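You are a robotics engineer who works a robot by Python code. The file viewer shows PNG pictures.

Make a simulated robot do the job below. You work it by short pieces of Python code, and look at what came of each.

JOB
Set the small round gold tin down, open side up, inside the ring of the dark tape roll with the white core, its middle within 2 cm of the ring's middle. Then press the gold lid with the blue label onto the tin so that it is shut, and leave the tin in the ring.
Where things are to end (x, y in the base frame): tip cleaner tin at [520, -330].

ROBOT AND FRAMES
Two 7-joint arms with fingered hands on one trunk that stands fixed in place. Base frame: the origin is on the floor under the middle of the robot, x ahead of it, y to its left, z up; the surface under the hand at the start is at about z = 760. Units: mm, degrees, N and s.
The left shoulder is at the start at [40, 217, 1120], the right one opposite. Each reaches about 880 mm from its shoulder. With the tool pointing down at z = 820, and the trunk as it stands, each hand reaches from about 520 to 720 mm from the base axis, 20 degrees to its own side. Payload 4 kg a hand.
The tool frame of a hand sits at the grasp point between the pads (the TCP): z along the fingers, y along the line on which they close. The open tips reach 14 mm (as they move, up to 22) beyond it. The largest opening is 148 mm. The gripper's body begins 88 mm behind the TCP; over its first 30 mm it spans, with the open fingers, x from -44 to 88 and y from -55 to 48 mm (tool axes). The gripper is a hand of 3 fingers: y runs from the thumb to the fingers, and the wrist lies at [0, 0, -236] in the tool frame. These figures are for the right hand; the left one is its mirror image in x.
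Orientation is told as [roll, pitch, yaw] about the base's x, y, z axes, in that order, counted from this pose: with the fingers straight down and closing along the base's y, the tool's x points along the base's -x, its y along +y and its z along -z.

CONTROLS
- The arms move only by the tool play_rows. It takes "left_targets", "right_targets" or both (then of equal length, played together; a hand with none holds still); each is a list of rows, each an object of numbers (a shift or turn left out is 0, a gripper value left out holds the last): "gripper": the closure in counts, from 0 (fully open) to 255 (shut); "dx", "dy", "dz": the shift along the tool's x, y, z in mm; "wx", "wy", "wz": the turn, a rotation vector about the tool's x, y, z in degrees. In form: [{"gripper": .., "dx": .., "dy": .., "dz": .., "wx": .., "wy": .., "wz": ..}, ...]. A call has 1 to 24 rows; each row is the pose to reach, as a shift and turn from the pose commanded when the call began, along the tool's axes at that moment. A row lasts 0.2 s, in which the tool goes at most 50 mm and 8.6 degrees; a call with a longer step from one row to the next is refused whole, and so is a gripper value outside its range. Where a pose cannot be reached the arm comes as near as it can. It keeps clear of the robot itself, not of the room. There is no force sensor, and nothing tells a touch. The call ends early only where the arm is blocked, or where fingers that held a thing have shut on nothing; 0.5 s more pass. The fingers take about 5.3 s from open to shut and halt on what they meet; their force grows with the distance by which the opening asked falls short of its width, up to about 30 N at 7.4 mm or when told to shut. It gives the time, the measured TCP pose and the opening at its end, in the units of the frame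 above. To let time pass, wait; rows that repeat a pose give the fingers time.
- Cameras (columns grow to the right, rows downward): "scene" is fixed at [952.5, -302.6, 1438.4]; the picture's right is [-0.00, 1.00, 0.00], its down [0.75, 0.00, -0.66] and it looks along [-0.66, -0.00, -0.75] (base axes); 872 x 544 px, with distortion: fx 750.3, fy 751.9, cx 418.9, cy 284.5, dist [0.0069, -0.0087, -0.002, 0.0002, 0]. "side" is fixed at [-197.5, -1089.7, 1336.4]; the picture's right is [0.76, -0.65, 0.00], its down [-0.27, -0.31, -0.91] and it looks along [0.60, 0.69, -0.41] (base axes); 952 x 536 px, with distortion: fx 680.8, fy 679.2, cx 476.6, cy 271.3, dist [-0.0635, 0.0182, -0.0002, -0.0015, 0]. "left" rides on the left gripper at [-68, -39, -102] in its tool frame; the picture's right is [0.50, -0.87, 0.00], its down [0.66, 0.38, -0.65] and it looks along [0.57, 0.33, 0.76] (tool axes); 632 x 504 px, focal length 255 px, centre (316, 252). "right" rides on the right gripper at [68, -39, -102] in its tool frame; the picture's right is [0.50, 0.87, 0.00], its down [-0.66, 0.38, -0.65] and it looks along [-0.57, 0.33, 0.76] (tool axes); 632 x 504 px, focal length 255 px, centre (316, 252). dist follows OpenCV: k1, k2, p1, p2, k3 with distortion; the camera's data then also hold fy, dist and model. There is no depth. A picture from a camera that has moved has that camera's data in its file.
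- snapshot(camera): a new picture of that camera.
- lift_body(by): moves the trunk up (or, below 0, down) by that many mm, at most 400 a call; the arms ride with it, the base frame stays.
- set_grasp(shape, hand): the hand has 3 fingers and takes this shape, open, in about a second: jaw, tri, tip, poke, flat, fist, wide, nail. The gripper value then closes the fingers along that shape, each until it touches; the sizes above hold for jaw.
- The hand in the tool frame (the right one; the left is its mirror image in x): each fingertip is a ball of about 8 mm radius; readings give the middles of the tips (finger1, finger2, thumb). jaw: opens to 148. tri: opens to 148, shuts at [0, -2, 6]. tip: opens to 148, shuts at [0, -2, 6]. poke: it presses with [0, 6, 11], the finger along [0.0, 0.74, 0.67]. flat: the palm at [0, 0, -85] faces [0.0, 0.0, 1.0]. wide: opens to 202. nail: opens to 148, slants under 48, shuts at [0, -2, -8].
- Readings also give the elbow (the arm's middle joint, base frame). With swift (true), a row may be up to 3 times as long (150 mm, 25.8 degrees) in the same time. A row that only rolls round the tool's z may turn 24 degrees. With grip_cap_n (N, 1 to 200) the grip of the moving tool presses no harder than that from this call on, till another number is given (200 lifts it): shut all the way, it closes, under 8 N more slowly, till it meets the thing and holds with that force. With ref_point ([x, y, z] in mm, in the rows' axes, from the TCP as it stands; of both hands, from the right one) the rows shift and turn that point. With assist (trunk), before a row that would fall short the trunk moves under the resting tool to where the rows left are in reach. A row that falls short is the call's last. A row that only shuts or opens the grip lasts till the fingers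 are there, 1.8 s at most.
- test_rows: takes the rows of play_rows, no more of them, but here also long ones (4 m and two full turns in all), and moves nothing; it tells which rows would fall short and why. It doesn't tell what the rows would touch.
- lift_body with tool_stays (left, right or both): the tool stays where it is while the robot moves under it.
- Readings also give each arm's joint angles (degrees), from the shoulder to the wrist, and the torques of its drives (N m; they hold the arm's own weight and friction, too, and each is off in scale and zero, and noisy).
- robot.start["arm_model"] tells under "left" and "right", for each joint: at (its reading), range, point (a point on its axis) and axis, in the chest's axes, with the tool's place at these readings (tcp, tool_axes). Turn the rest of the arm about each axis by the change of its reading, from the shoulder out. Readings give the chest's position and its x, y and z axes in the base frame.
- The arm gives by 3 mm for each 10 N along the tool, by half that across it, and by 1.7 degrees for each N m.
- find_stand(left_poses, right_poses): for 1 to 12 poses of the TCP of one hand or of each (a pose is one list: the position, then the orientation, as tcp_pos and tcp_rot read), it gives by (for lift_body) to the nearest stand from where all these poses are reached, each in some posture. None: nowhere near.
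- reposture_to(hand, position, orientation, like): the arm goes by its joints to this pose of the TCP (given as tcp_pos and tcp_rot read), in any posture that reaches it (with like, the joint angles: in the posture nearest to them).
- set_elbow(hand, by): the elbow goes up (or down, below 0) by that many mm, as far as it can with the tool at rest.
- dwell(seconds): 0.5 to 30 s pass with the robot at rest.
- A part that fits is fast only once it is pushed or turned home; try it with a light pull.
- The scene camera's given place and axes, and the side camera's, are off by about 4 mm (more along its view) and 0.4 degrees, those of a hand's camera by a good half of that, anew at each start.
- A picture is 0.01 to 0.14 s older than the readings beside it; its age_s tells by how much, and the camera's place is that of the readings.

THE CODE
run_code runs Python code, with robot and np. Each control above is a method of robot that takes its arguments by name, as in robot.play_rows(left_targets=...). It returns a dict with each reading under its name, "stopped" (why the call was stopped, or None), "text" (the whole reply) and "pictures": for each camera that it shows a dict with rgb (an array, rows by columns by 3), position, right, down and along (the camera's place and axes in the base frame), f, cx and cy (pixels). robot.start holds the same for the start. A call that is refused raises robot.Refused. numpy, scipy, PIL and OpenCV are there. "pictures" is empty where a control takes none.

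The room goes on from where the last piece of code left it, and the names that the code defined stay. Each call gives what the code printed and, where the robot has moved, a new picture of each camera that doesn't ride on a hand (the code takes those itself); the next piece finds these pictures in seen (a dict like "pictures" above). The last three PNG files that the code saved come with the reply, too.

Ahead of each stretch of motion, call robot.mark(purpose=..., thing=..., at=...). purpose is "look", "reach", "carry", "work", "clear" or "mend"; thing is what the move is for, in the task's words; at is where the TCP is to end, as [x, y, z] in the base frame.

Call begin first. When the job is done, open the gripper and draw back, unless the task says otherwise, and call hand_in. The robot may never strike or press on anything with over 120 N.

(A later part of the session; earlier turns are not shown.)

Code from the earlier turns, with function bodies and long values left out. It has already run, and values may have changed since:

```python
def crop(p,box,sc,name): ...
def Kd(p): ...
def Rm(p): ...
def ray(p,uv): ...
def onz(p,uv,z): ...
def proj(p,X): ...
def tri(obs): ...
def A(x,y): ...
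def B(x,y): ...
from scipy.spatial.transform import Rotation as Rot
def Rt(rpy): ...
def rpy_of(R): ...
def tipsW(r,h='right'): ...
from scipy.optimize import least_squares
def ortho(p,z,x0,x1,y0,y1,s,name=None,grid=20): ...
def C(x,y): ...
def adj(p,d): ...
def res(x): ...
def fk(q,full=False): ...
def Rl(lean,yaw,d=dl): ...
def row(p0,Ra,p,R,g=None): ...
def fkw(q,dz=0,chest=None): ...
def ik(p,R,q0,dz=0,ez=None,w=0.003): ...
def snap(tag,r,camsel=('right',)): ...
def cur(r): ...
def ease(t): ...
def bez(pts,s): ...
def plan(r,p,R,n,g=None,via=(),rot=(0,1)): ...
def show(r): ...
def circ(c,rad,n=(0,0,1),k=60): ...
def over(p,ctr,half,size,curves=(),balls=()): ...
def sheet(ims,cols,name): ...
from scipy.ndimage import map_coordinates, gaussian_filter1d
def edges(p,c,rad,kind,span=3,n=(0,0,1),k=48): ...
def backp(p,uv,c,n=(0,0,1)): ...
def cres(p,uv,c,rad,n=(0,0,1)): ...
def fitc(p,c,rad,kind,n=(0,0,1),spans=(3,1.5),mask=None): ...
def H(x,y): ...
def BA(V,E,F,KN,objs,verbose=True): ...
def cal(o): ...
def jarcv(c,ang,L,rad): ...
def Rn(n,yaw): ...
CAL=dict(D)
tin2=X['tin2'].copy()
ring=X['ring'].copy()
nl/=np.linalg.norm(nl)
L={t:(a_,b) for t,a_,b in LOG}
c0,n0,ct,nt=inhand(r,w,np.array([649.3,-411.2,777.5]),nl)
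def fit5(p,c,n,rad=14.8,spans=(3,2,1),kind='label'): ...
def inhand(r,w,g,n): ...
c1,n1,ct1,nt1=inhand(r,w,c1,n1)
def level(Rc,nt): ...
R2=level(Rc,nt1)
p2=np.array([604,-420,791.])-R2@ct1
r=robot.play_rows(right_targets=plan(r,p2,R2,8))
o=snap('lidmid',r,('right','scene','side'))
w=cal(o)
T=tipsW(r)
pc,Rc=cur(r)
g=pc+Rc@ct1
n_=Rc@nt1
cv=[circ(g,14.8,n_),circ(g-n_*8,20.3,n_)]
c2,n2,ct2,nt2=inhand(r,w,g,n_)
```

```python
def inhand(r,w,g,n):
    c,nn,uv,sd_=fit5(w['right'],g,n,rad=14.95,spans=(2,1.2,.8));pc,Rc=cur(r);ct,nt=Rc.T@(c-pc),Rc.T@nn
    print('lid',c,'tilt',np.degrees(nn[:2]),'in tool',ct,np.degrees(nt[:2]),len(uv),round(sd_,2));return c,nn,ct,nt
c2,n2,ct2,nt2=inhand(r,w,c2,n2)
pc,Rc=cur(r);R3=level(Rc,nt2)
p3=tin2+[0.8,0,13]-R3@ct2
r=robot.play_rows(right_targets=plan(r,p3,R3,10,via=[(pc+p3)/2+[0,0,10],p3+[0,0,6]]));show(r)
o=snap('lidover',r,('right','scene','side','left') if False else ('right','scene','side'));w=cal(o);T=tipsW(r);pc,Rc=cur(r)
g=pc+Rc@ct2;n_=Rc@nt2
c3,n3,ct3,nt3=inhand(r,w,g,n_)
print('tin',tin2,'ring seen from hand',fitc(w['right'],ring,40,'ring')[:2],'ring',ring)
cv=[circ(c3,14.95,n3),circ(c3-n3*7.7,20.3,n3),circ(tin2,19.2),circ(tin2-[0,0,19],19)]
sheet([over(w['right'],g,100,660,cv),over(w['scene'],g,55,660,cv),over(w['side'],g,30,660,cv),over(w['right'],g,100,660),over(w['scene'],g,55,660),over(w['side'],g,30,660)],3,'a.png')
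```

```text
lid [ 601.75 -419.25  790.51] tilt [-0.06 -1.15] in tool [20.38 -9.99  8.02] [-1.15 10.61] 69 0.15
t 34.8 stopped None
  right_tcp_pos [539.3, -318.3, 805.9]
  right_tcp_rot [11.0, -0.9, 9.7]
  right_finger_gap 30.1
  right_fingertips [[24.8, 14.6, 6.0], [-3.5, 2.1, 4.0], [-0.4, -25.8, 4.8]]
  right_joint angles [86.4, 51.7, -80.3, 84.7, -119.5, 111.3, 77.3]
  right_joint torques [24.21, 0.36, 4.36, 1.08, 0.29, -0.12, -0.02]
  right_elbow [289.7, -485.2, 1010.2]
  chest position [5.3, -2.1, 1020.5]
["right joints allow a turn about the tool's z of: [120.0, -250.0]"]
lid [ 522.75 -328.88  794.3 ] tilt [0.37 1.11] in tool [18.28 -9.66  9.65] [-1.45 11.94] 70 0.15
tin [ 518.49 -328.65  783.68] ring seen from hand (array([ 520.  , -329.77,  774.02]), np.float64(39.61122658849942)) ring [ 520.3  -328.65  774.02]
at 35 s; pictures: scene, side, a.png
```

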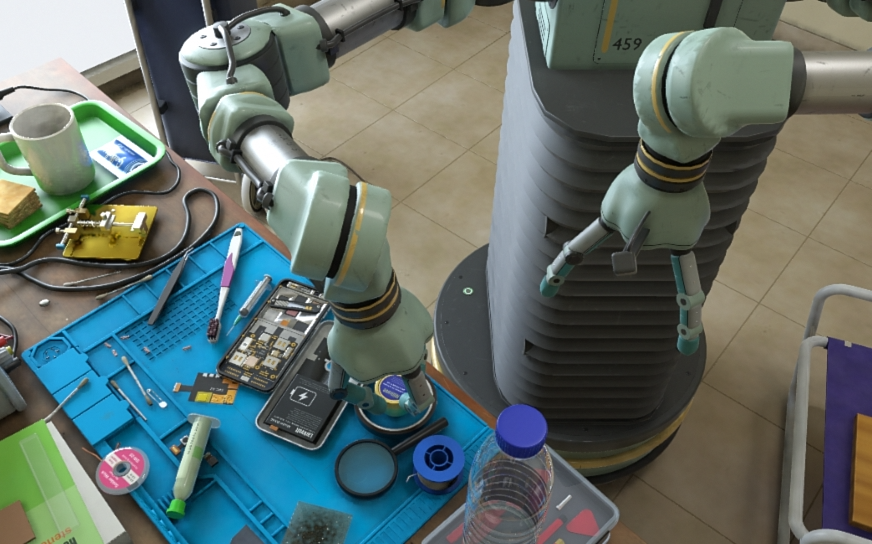

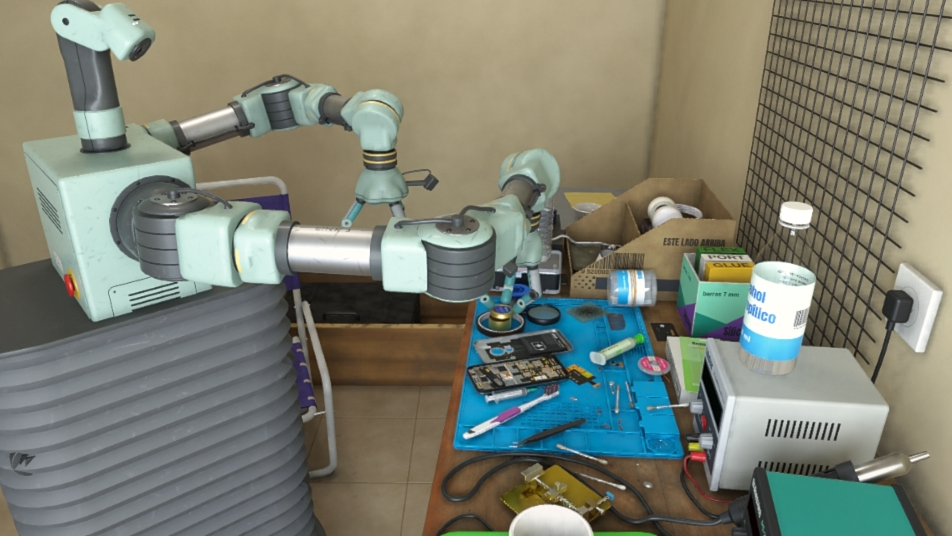

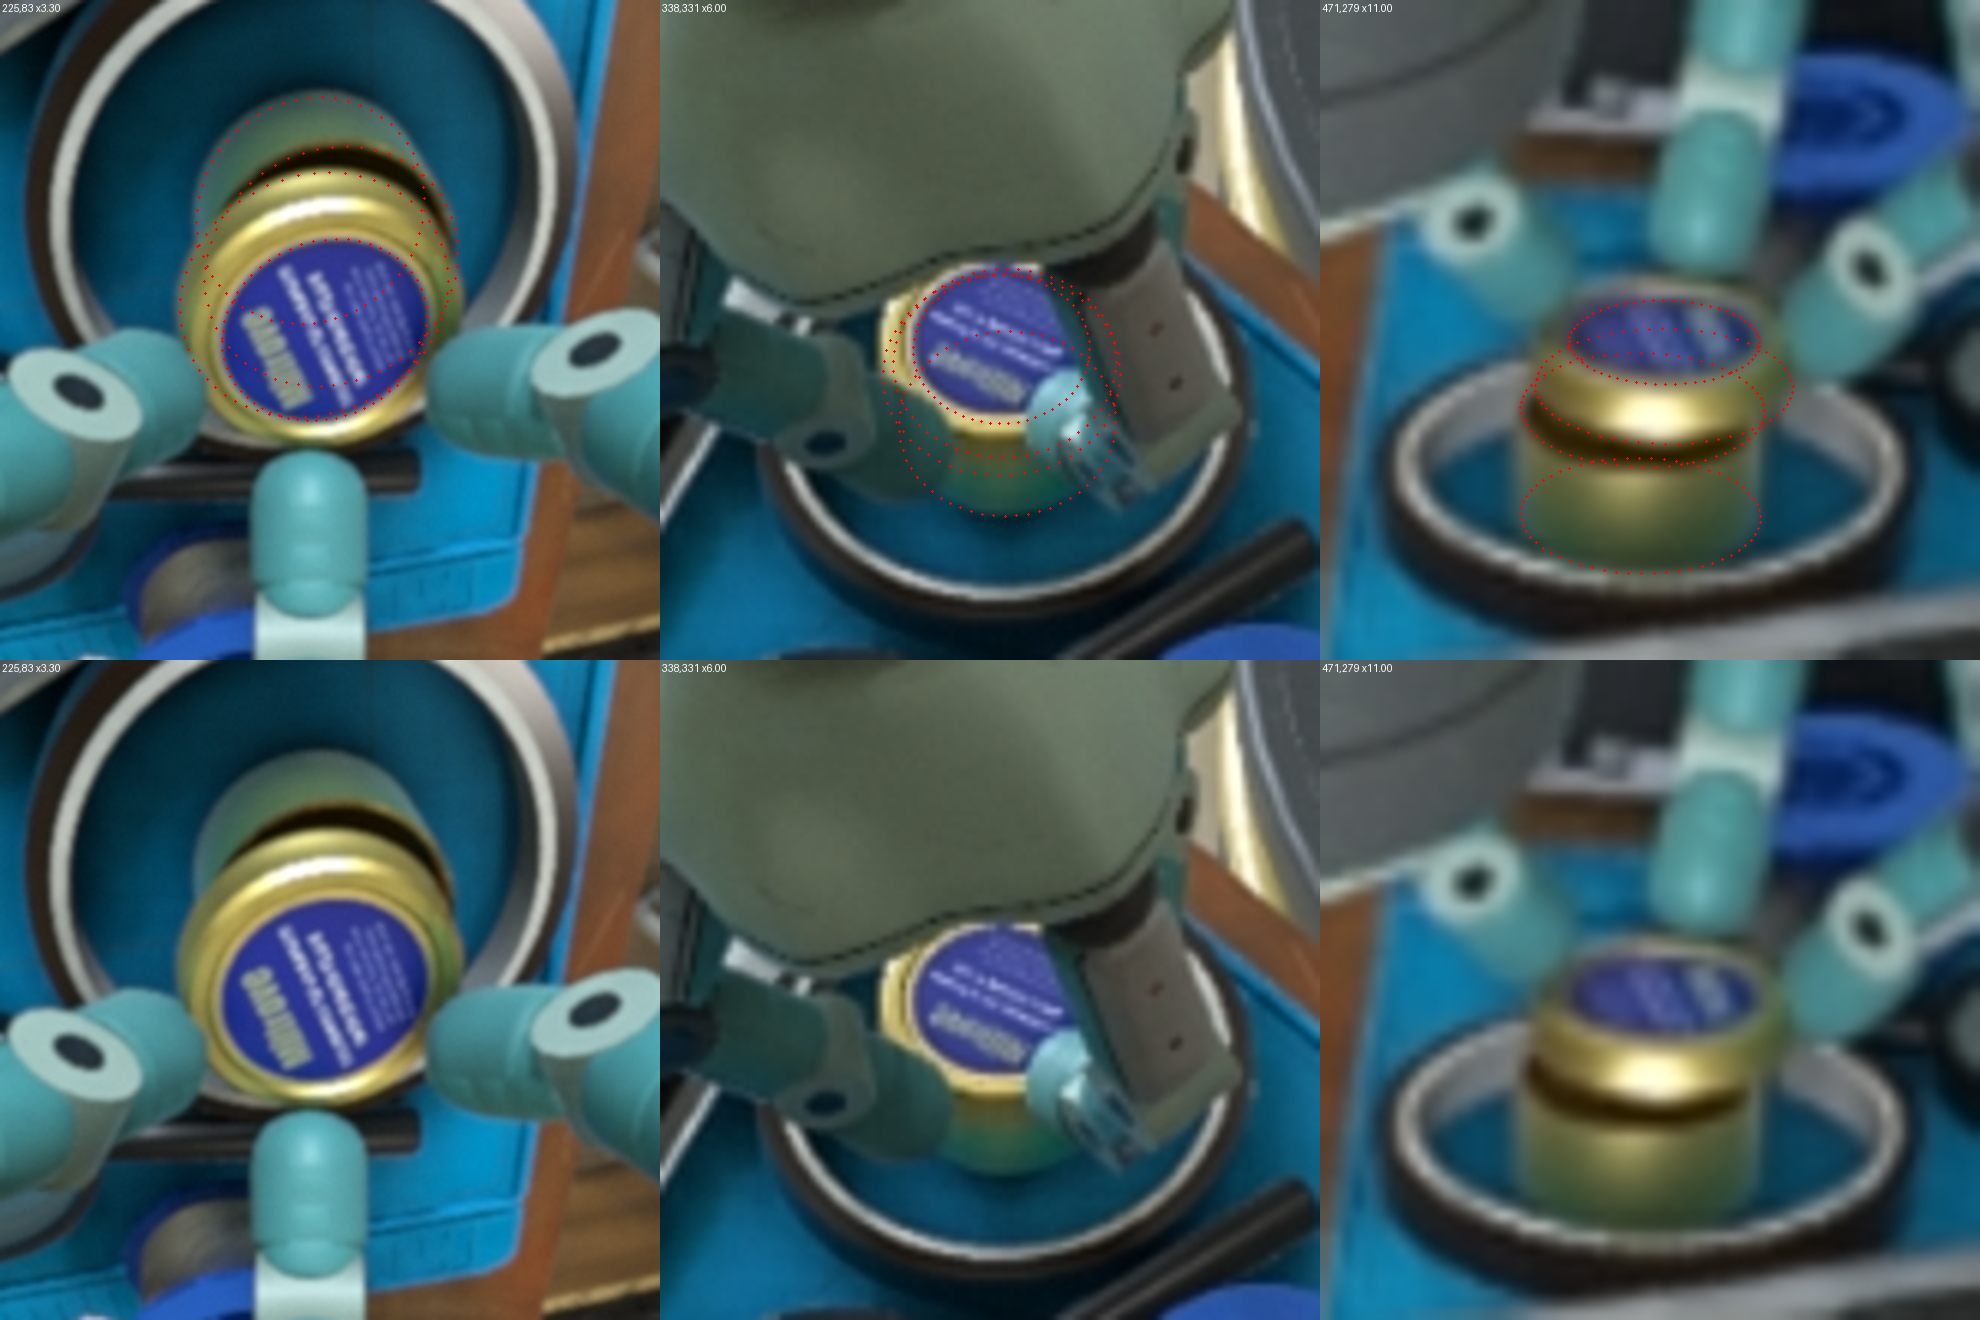

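```python
ringS=fitc(adj(L['prelid'][1]['scene'],CAL['scene']),ring,40,'ring');print('ring scene',ringS[:2])
tinS=fitc(adj(L['prelid'][1]['scene'],CAL['scene']),tin2,18.7,'rim');print('tin scene',tinS[:2])
print('ring side',fitc(w['side'],ring,40,'ring')[:2])
def blue_ok(p,c,n,uv):
    Xp=backp(p,uv,c,n);u=(Xp-c)/np.linalg.norm(Xp-c,axis=1)[:,None]
    im=p['rgb'].astype(float)
    def col(Y):
        q=proj(p,Y);return np.array([map_coordinates(im[...,k],[q[:,1],q[:,0]],order=1) for k in range(3)]).T
    a=col(Xp-u*1.8);b=col(Xp+u*3.0)
    return (a[:,2]>a[:,1]+15)&(a[:,0]>a[:,1]-12)&(b[:,0]>b[:,2]-5)
def joint(w,c,n,corr=True,use=('right','scene','side')):
    w=dict(w)
    if corr and 'right' in use:
        a=fitc(w['right'],ring,40,'ring');sh=np.array([520.0,-328.8,ring[2]])-a[0]
        q=dict(w['right']);q['position']=q['position']+sh;w['right']=q;print('hand shift',sh,a[1])
    x=np.r_[c,np.array(n[:2])/n[2],[14.9]*len(use)]
    for sp in (2.2,1.5):
        nn=np.r_[x[3:5],1];nn/=np.linalg.norm(nn);UV={}
        for k in use:
            uv=edges(w[k],x[:3],14.9,'label',sp*(2 if k=='side' else 1),nn,72)
            UV[k]=uv[blue_ok(w[k],x[:3],nn,uv)] if k!='side' else uv
        def f(x):
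            nn=np.r_[x[3:5],1];nn/=np.linalg.norm(nn)
            return np.concatenate([cres(w[k],UV[k],x[:3],x[5+i],nn) for i,k in enumerate(use)]+[(x[5:]-14.9)*1.5])
        s=least_squares(f,x,loss='cauchy',f_scale=.3,x_scale='jac');x=s.x
    nn=np.r_[x[3:5],1];nn/=np.linalg.norm(nn)
    print('joint lid',x[:3],'tilt',np.degrees(x[3:5]),'radii',x[5:],{k:len(v) for k,v in UV.items()},'minus tin',x[:3]-tin2)
    return x[:3],nn,w
c3,n3,wc=joint(w,c3,n3)
joint(w,c3,n3,use=('right','scene'));joint(w,c3,n3,use=('scene','side'))
cv=[circ(c3,14.95,n3),circ(c3-n3*7.7,20.3,n3),circ(tin2,19.2),circ(tin2-[0,0,19],19)]
sheet([over(wc['right'],g,70,660,cv),over(w['scene'],g,35,660,cv),over(w['side'],g,22,660,cv)],3,'a.png')
```

```text
ring scene (array([ 519.67, -329.17,  774.02]), np.float64(39.70955565866543))
tin scene (array([ 518.46, -328.64,  783.68]), np.float64(18.724159764050416))
ring side (array([ 519.25, -329.62,  774.02]), np.float64(40.19580424819056))
hand shift [-0.    0.97  0.  ] 39.61122658849942
joint lid [ 522.22 -328.73  795.63] tilt [-0.58  1.34] radii [14.69 15.1  14.56] {'right': 40, 'scene': 43, 'side': 72} minus tin [ 3.73 -0.08 11.95]
hand shift [-0.    0.97  0.  ] 39.61122658849942
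joint lid [ 522.35 -328.91  795.96] tilt [-0.69  2.53] radii [14.87 14.98] {'right': 39, 'scene': 45} minus tin [ 3.86 -0.25 12.28]
joint lid [ 521.93 -329.16  795.4 ] tilt [-0.35  1.08] radii [14.84 14.57] {'scene': 44, 'side': 72} minus tin [ 3.44 -0.51 11.72]
at 35 s; pictures: a.png
```

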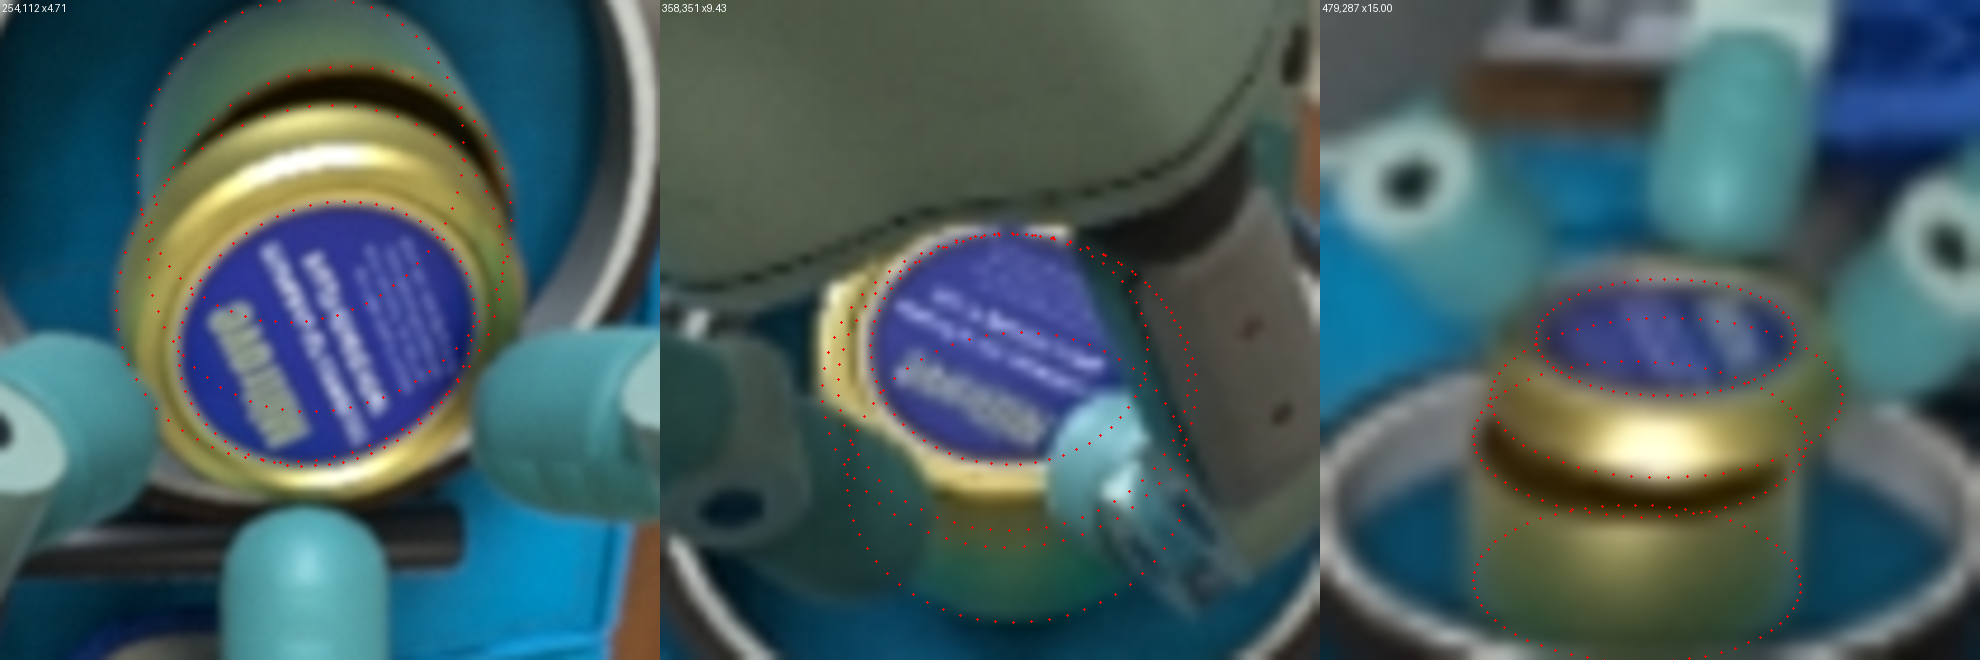

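```python
pc,Rc=cur(r);ct3=Rc.T@(c3-pc);nt3=Rc.T@n3
R4=level(Rc,nt3);p4=tin2+[0.1,0,9.2]-R4@ct3
r=robot.play_rows(right_targets=plan(r,p4,R4,3));show(r)
o=snap('lidnear',r,('right','scene','side'));w=cal(o);pc,Rc=cur(r)
c4,n4,wc=joint(w,pc+Rc@ct3,Rc@nt3);joint(w,c4,n4,use=('scene','side'));inhand(r,w,c4,n4)
def view(c,n,name='a.png'):
    cv=[circ(c,14.95,n),circ(c-n*7.7,20.3,n),circ(tin2,19.2),circ(tin2-[0,0,19],19)]
    sheet([over(wc['right'],c-[0,0,5],70,660,cv),over(w['scene'],c,35,660,cv),over(w['side'],c-[0,0,7],22,660,cv),over(wc['right'],c-[0,0,5],70,660),over(w['scene'],c,35,660),over(w['side'],c-[0,0,7],22,660)],3,name)
view(c4,n4)
```

```text
t 35.7 stopped None
  right_tcp_pos [534.1, -318.2, 803.3]
  right_tcp_rot [12.1, -1.1, 9.7]
  right_finger_gap 30.1
  right_fingertips [[24.8, 14.6, 6.0], [-3.5, 2.1, 4.0], [-0.4, -25.8, 4.8]]
  right_joint angles [85.6, 52.6, -79.5, 85.5, -118.6, 110.7, 77.4]
  right_joint torques [23.1, 1.28, 4.78, 1.72, 0.44, -0.22, 0.06]
  right_elbow [285.0, -486.7, 1005.2]
  chest position [5.3, -2.2, 1020.5]
["right joints allow a turn about the tool's z of: [120.0, -250.0]"]
hand shift [0.56 1.48 0.  ] 39.60095380300131
joint lid [ 518.36 -329.21  793.38] tilt [-0.39  0.76] radii [14.87 15.08 14.6 ] {'right': 41, 'scene': 42, 'side': 72} minus tin [-0.13 -0.56  9.7 ]
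joint lid [ 518.33 -329.76  793.37] tilt [ 0.32 -0.33] radii [14.7  14.53] {'scene': 43, 'side': 72} minus tin [-0.16 -1.11  9.69]
lid [ 518.04 -330.    792.3 ] tilt [ 0.7  -0.05] in tool [ 18.03 -10.96   8.55] [-1.78 11.84] 70 0.17
at 36 s; pictures: scene, side, a.png
```

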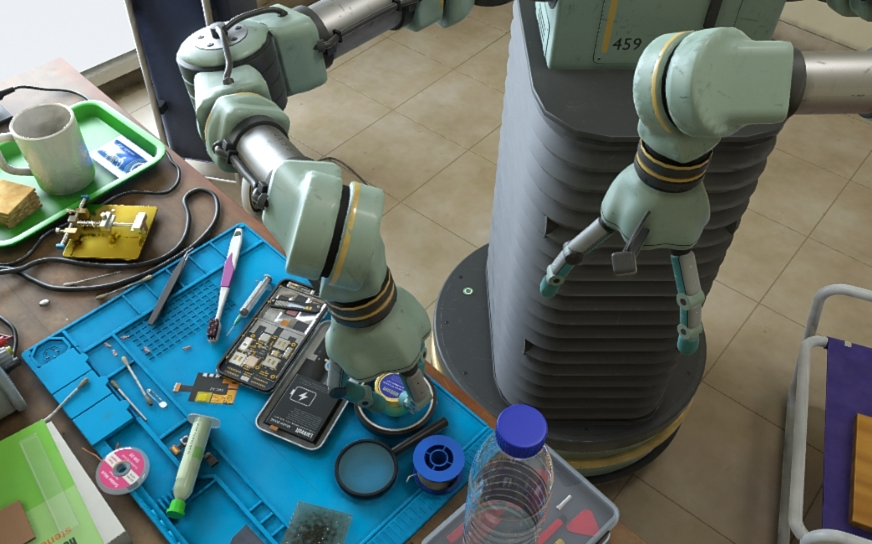

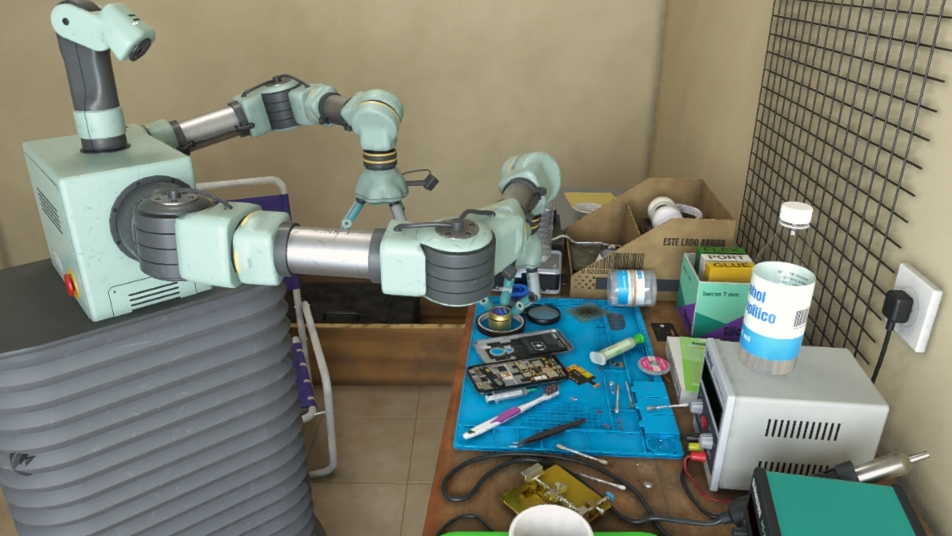

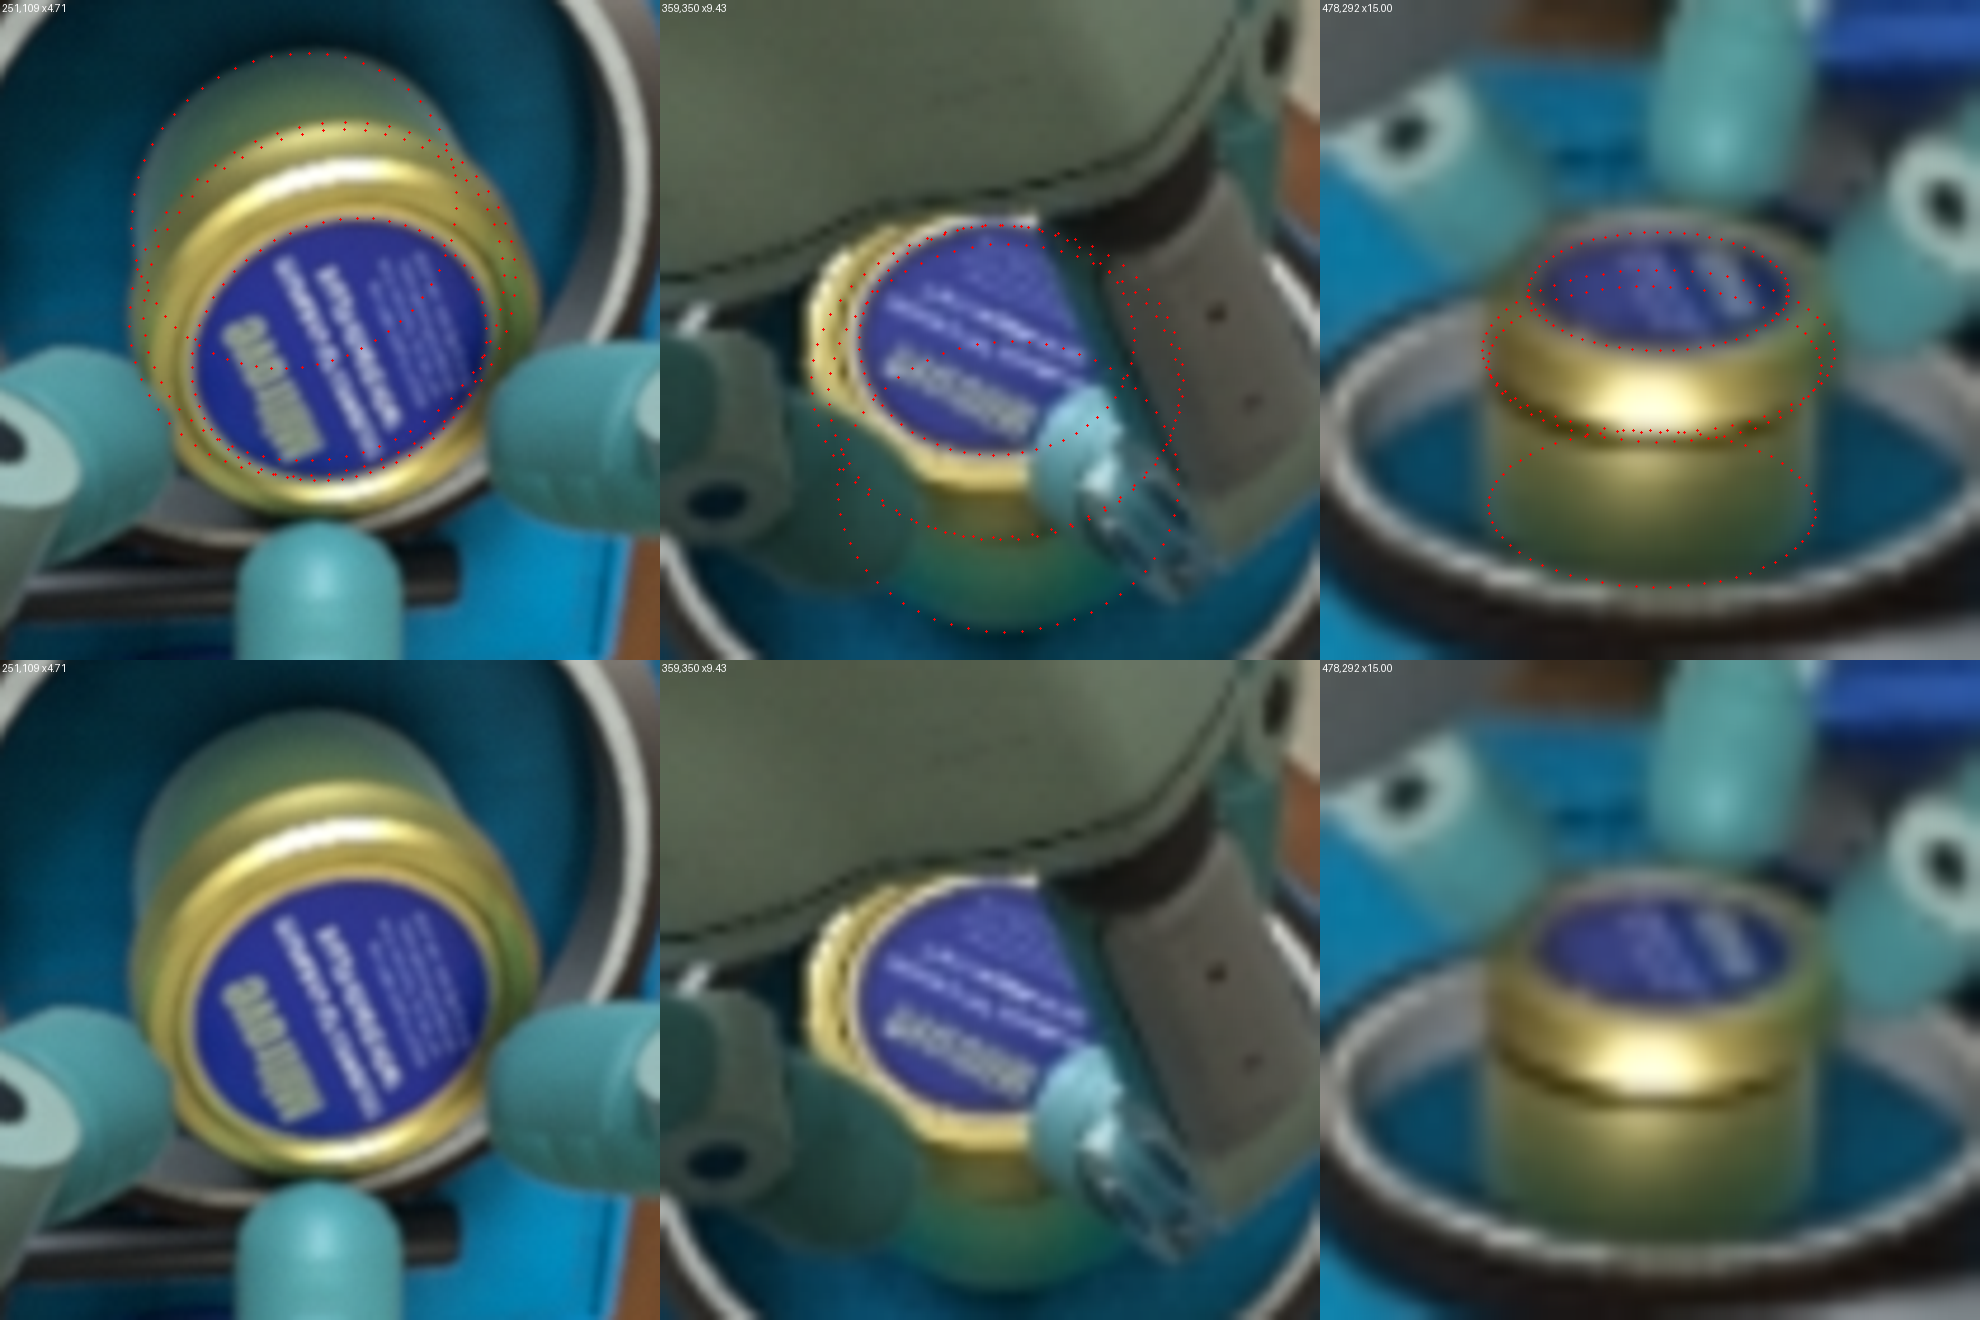

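```python
pc,Rc=cur(r);ct4=Rc.T@(c4-pc);nt4=Rc.T@n4
rows=[row(pc,Rc,pc+d,Rc) for d in ([.1,.6,-.7],[.1,.7,-2],[.1,.7,-3.5],[.1,.7,-5],[.1,.7,-6])]
r=robot.play_rows(right_targets=rows);show(r)
o=snap('lidon',r,('right','scene','side'));w=cal(o);pc,Rc=cur(r);print('expected',pc+Rc@ct4)
c5,n5,wc=joint(w,pc+Rc@ct4,Rc@nt4);joint(w,c5,n5,use=('scene','side'));inhand(r,w,c5,n5)
view(c5,n5)
```

```text
t 37.0 stopped None
  right_tcp_pos [534.4, -317.1, 797.3]
  right_tcp_rot [12.1, -1.1, 9.7]
  right_finger_gap 30.1
  right_fingertips [[24.8, 14.6, 6.0], [-3.5, 2.1, 4.0], [-0.4, -25.8, 4.8]]
  right_joint angles [84.8, 52.6, -79.3, 85.8, -118.6, 109.9, 78.0]
  right_joint torques [22.9, 1.39, 4.63, 1.64, 0.42, -0.15, 0.01]
  right_elbow [284.0, -488.2, 1003.5]
  chest position [5.3, -2.1, 1020.5]
["right joints allow a turn about the tool's z of: [120.0, -250.0]"]
expected [ 518.66 -328.11  787.38]
hand shift [0.34 0.55 0.  ] 39.736908209978836
joint lid [ 517.56 -328.07  787.84] tilt [-0.97  0.11] radii [14.85 15.01 14.87] {'right': 40, 'scene': 36, 'side': 72} minus tin [-0.93  0.59  4.16]
joint lid [ 517.44 -328.24  787.76] tilt [-0.95 -0.09] radii [14.91 14.85] {'scene': 36, 'side': 72} minus tin [-1.05  0.42  4.08]
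lid [ 517.49 -328.06  786.96] tilt [-0.24 -0.48] in tool [18.7  -9.87  8.09] [-0.78 11.58] 71 0.14
at 37 s; pictures: scene, side, a.png
```

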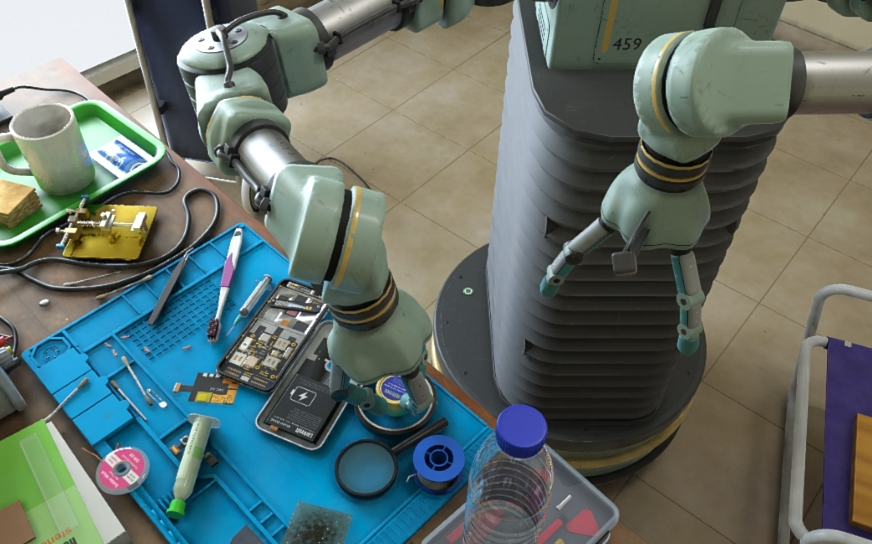

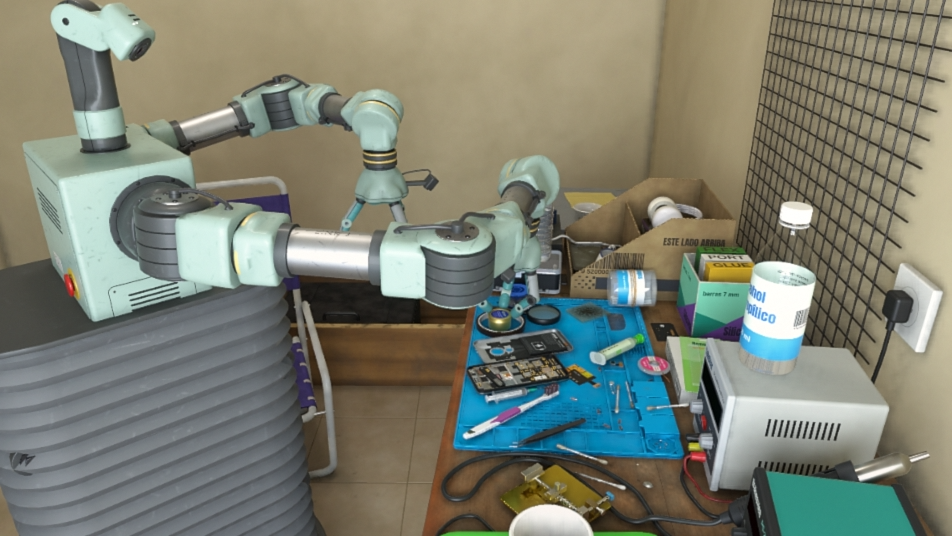

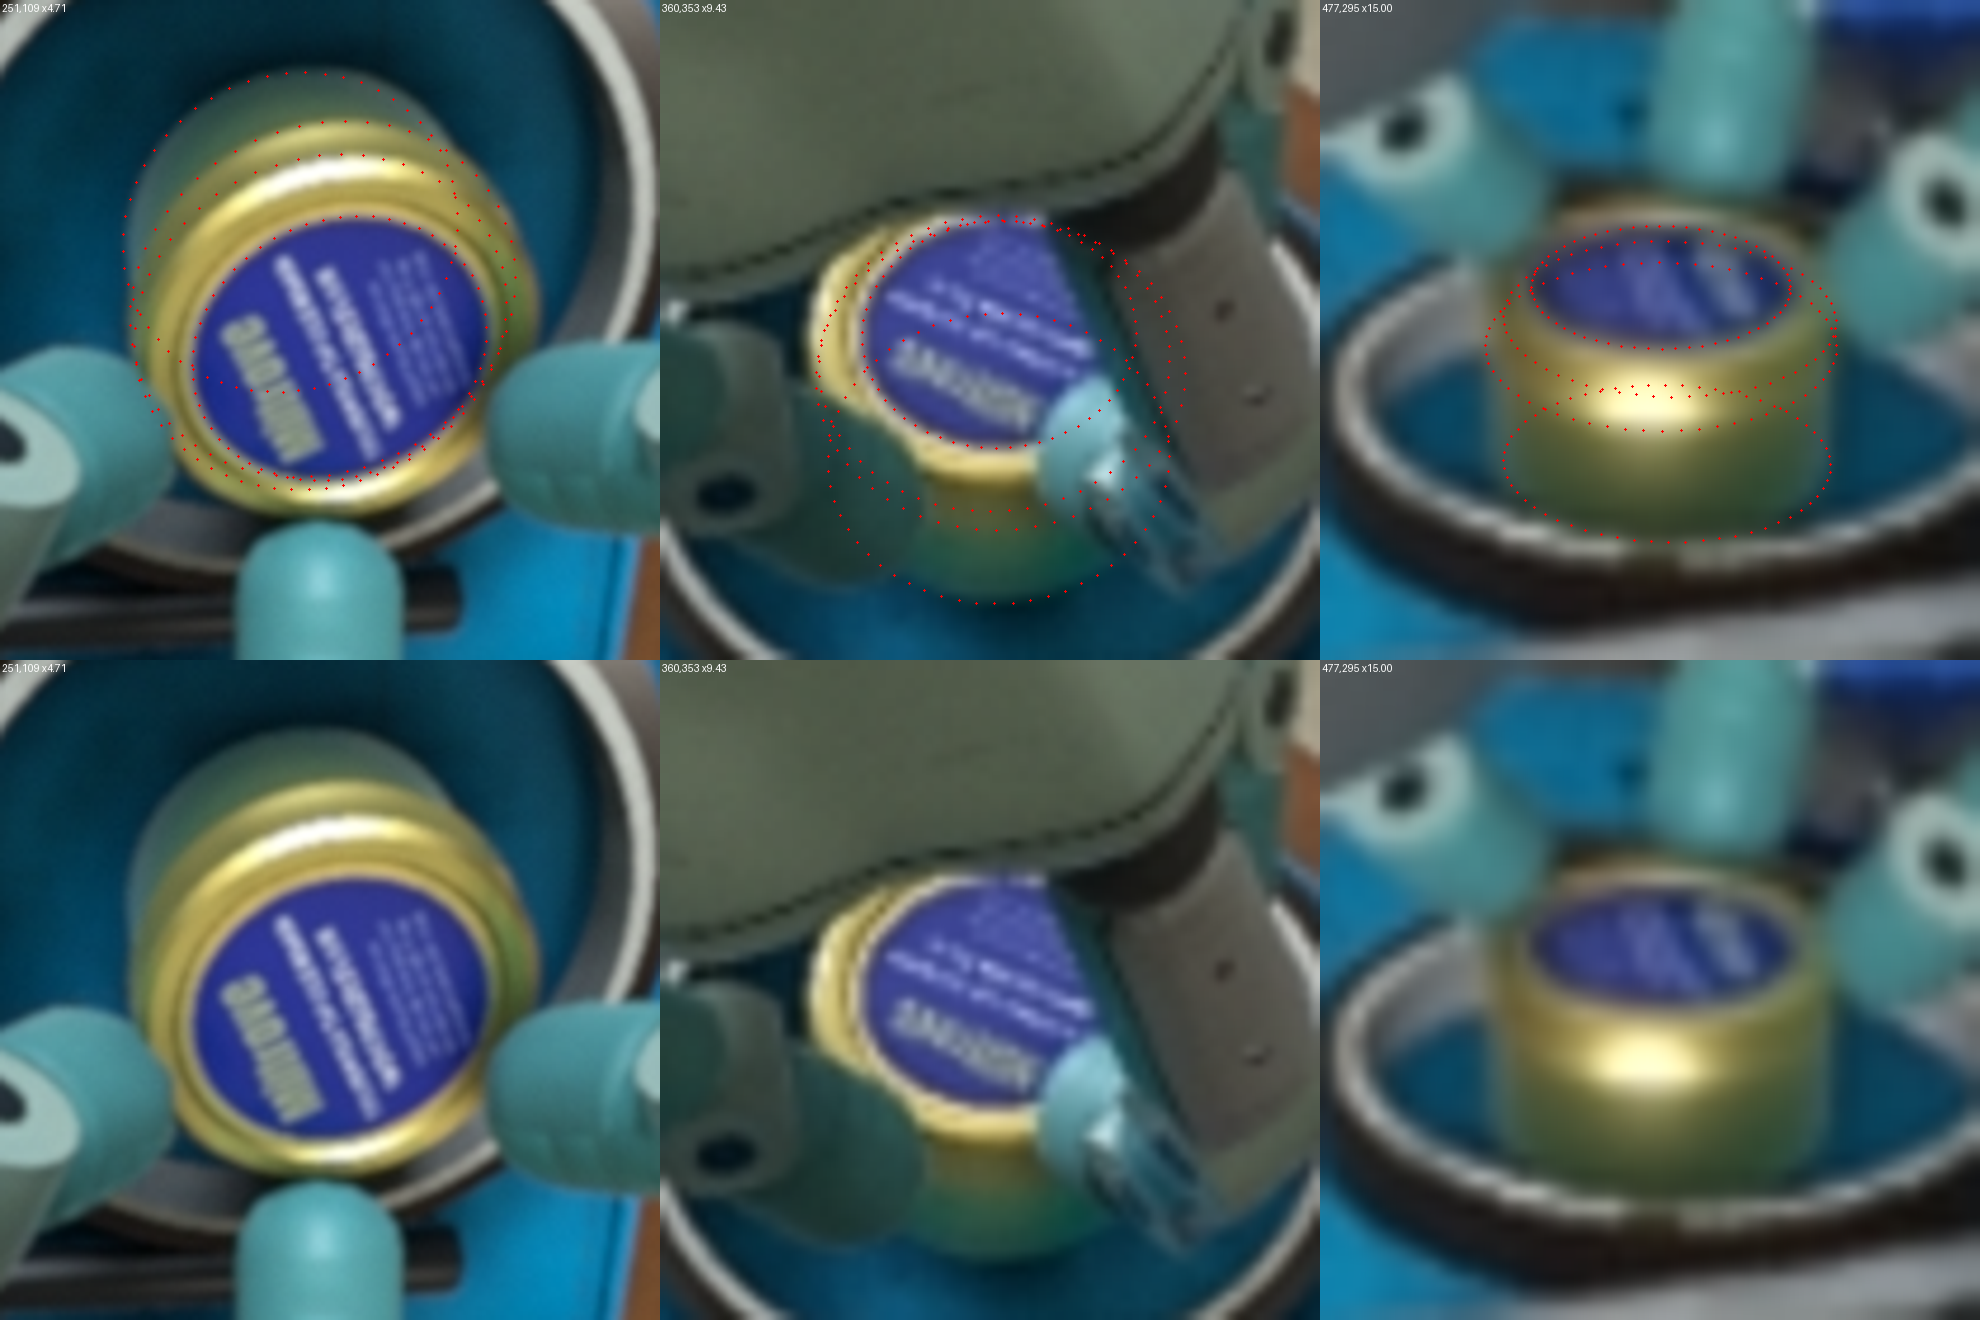

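```python
pc,Rc=cur(r)
up=pc+[3,2.5,19]
robot.mark(purpose='clear',thing='gold lid with the blue label',at=[float(v) for v in up])
dn=pc+[0.2,-0.1,-1.0]
rows=[row(pc,Rc,dn,Rc),row(pc,Rc,dn,Rc,172)]+[row(pc,Rc,pc+d,Rc,172) for d in ([1,.8,-.5],[2.5,2,2],[3,2.5,8],[3,2.5,15],[3,2.5,19])]
r=robot.play_rows(right_targets=rows);show(r)
o=snap('lidfree',r,('right','scene','side'));w=cal(o)
c6,n6,wc=joint(w,c5,n5);joint(w,c6,n6,use=('scene','side'));inhand(r,w,c6,n6)
view(c6,n6);print(tipsW(r))
```

```text
t 39.7 stopped None
  right_tcp_pos [537.6, -315.6, 817.1]
  right_tcp_rot [12.2, -1.1, 9.7]
  right_finger_gap 49.0
  right_fingertips [[28.5, 15.7, 5.9], [-27.0, 16.5, 5.9], [0.0, -32.0, 5.6]]
  right_joint angles [87.3, 51.9, -79.8, 84.8, -118.6, 112.3, 76.9]
  right_joint torques [24.53, 0.3, 4.08, 1.1, 0.36, 0.01, -0.05]
  right_elbow [287.9, -485.6, 1014.9]
  chest position [5.3, -2.1, 1020.5]
["right joints allow a turn about the tool's z of: [120.0, -250.0]"]
hand shift [1.08 0.18 0.  ] 40.05579437274976
joint lid [ 517.04 -328.22  785.31] tilt [ 0.02 -0.07] radii [14.92 14.94 14.86] {'right': 64, 'scene': 67, 'side': 72} minus tin [-1.45  0.43  1.63]
joint lid [ 516.96 -328.37  785.15] tilt [-0.38 -0.27] radii [14.99 14.83] {'scene': 67, 'side': 72} minus tin [-1.53  0.28  1.47]
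lid [ 515.93 -328.4   785.4 ] tilt [0.42 0.1 ] in tool [ 24.12 -15.36  28.64] [-1.53 12.13] 72 0.09
[[ 506.76 -304.04  814.1 ]
 [ 561.32 -293.92  815.34]
 [ 542.9  -345.22  804.87]]
at 40 s; pictures: scene, side, a.png
```

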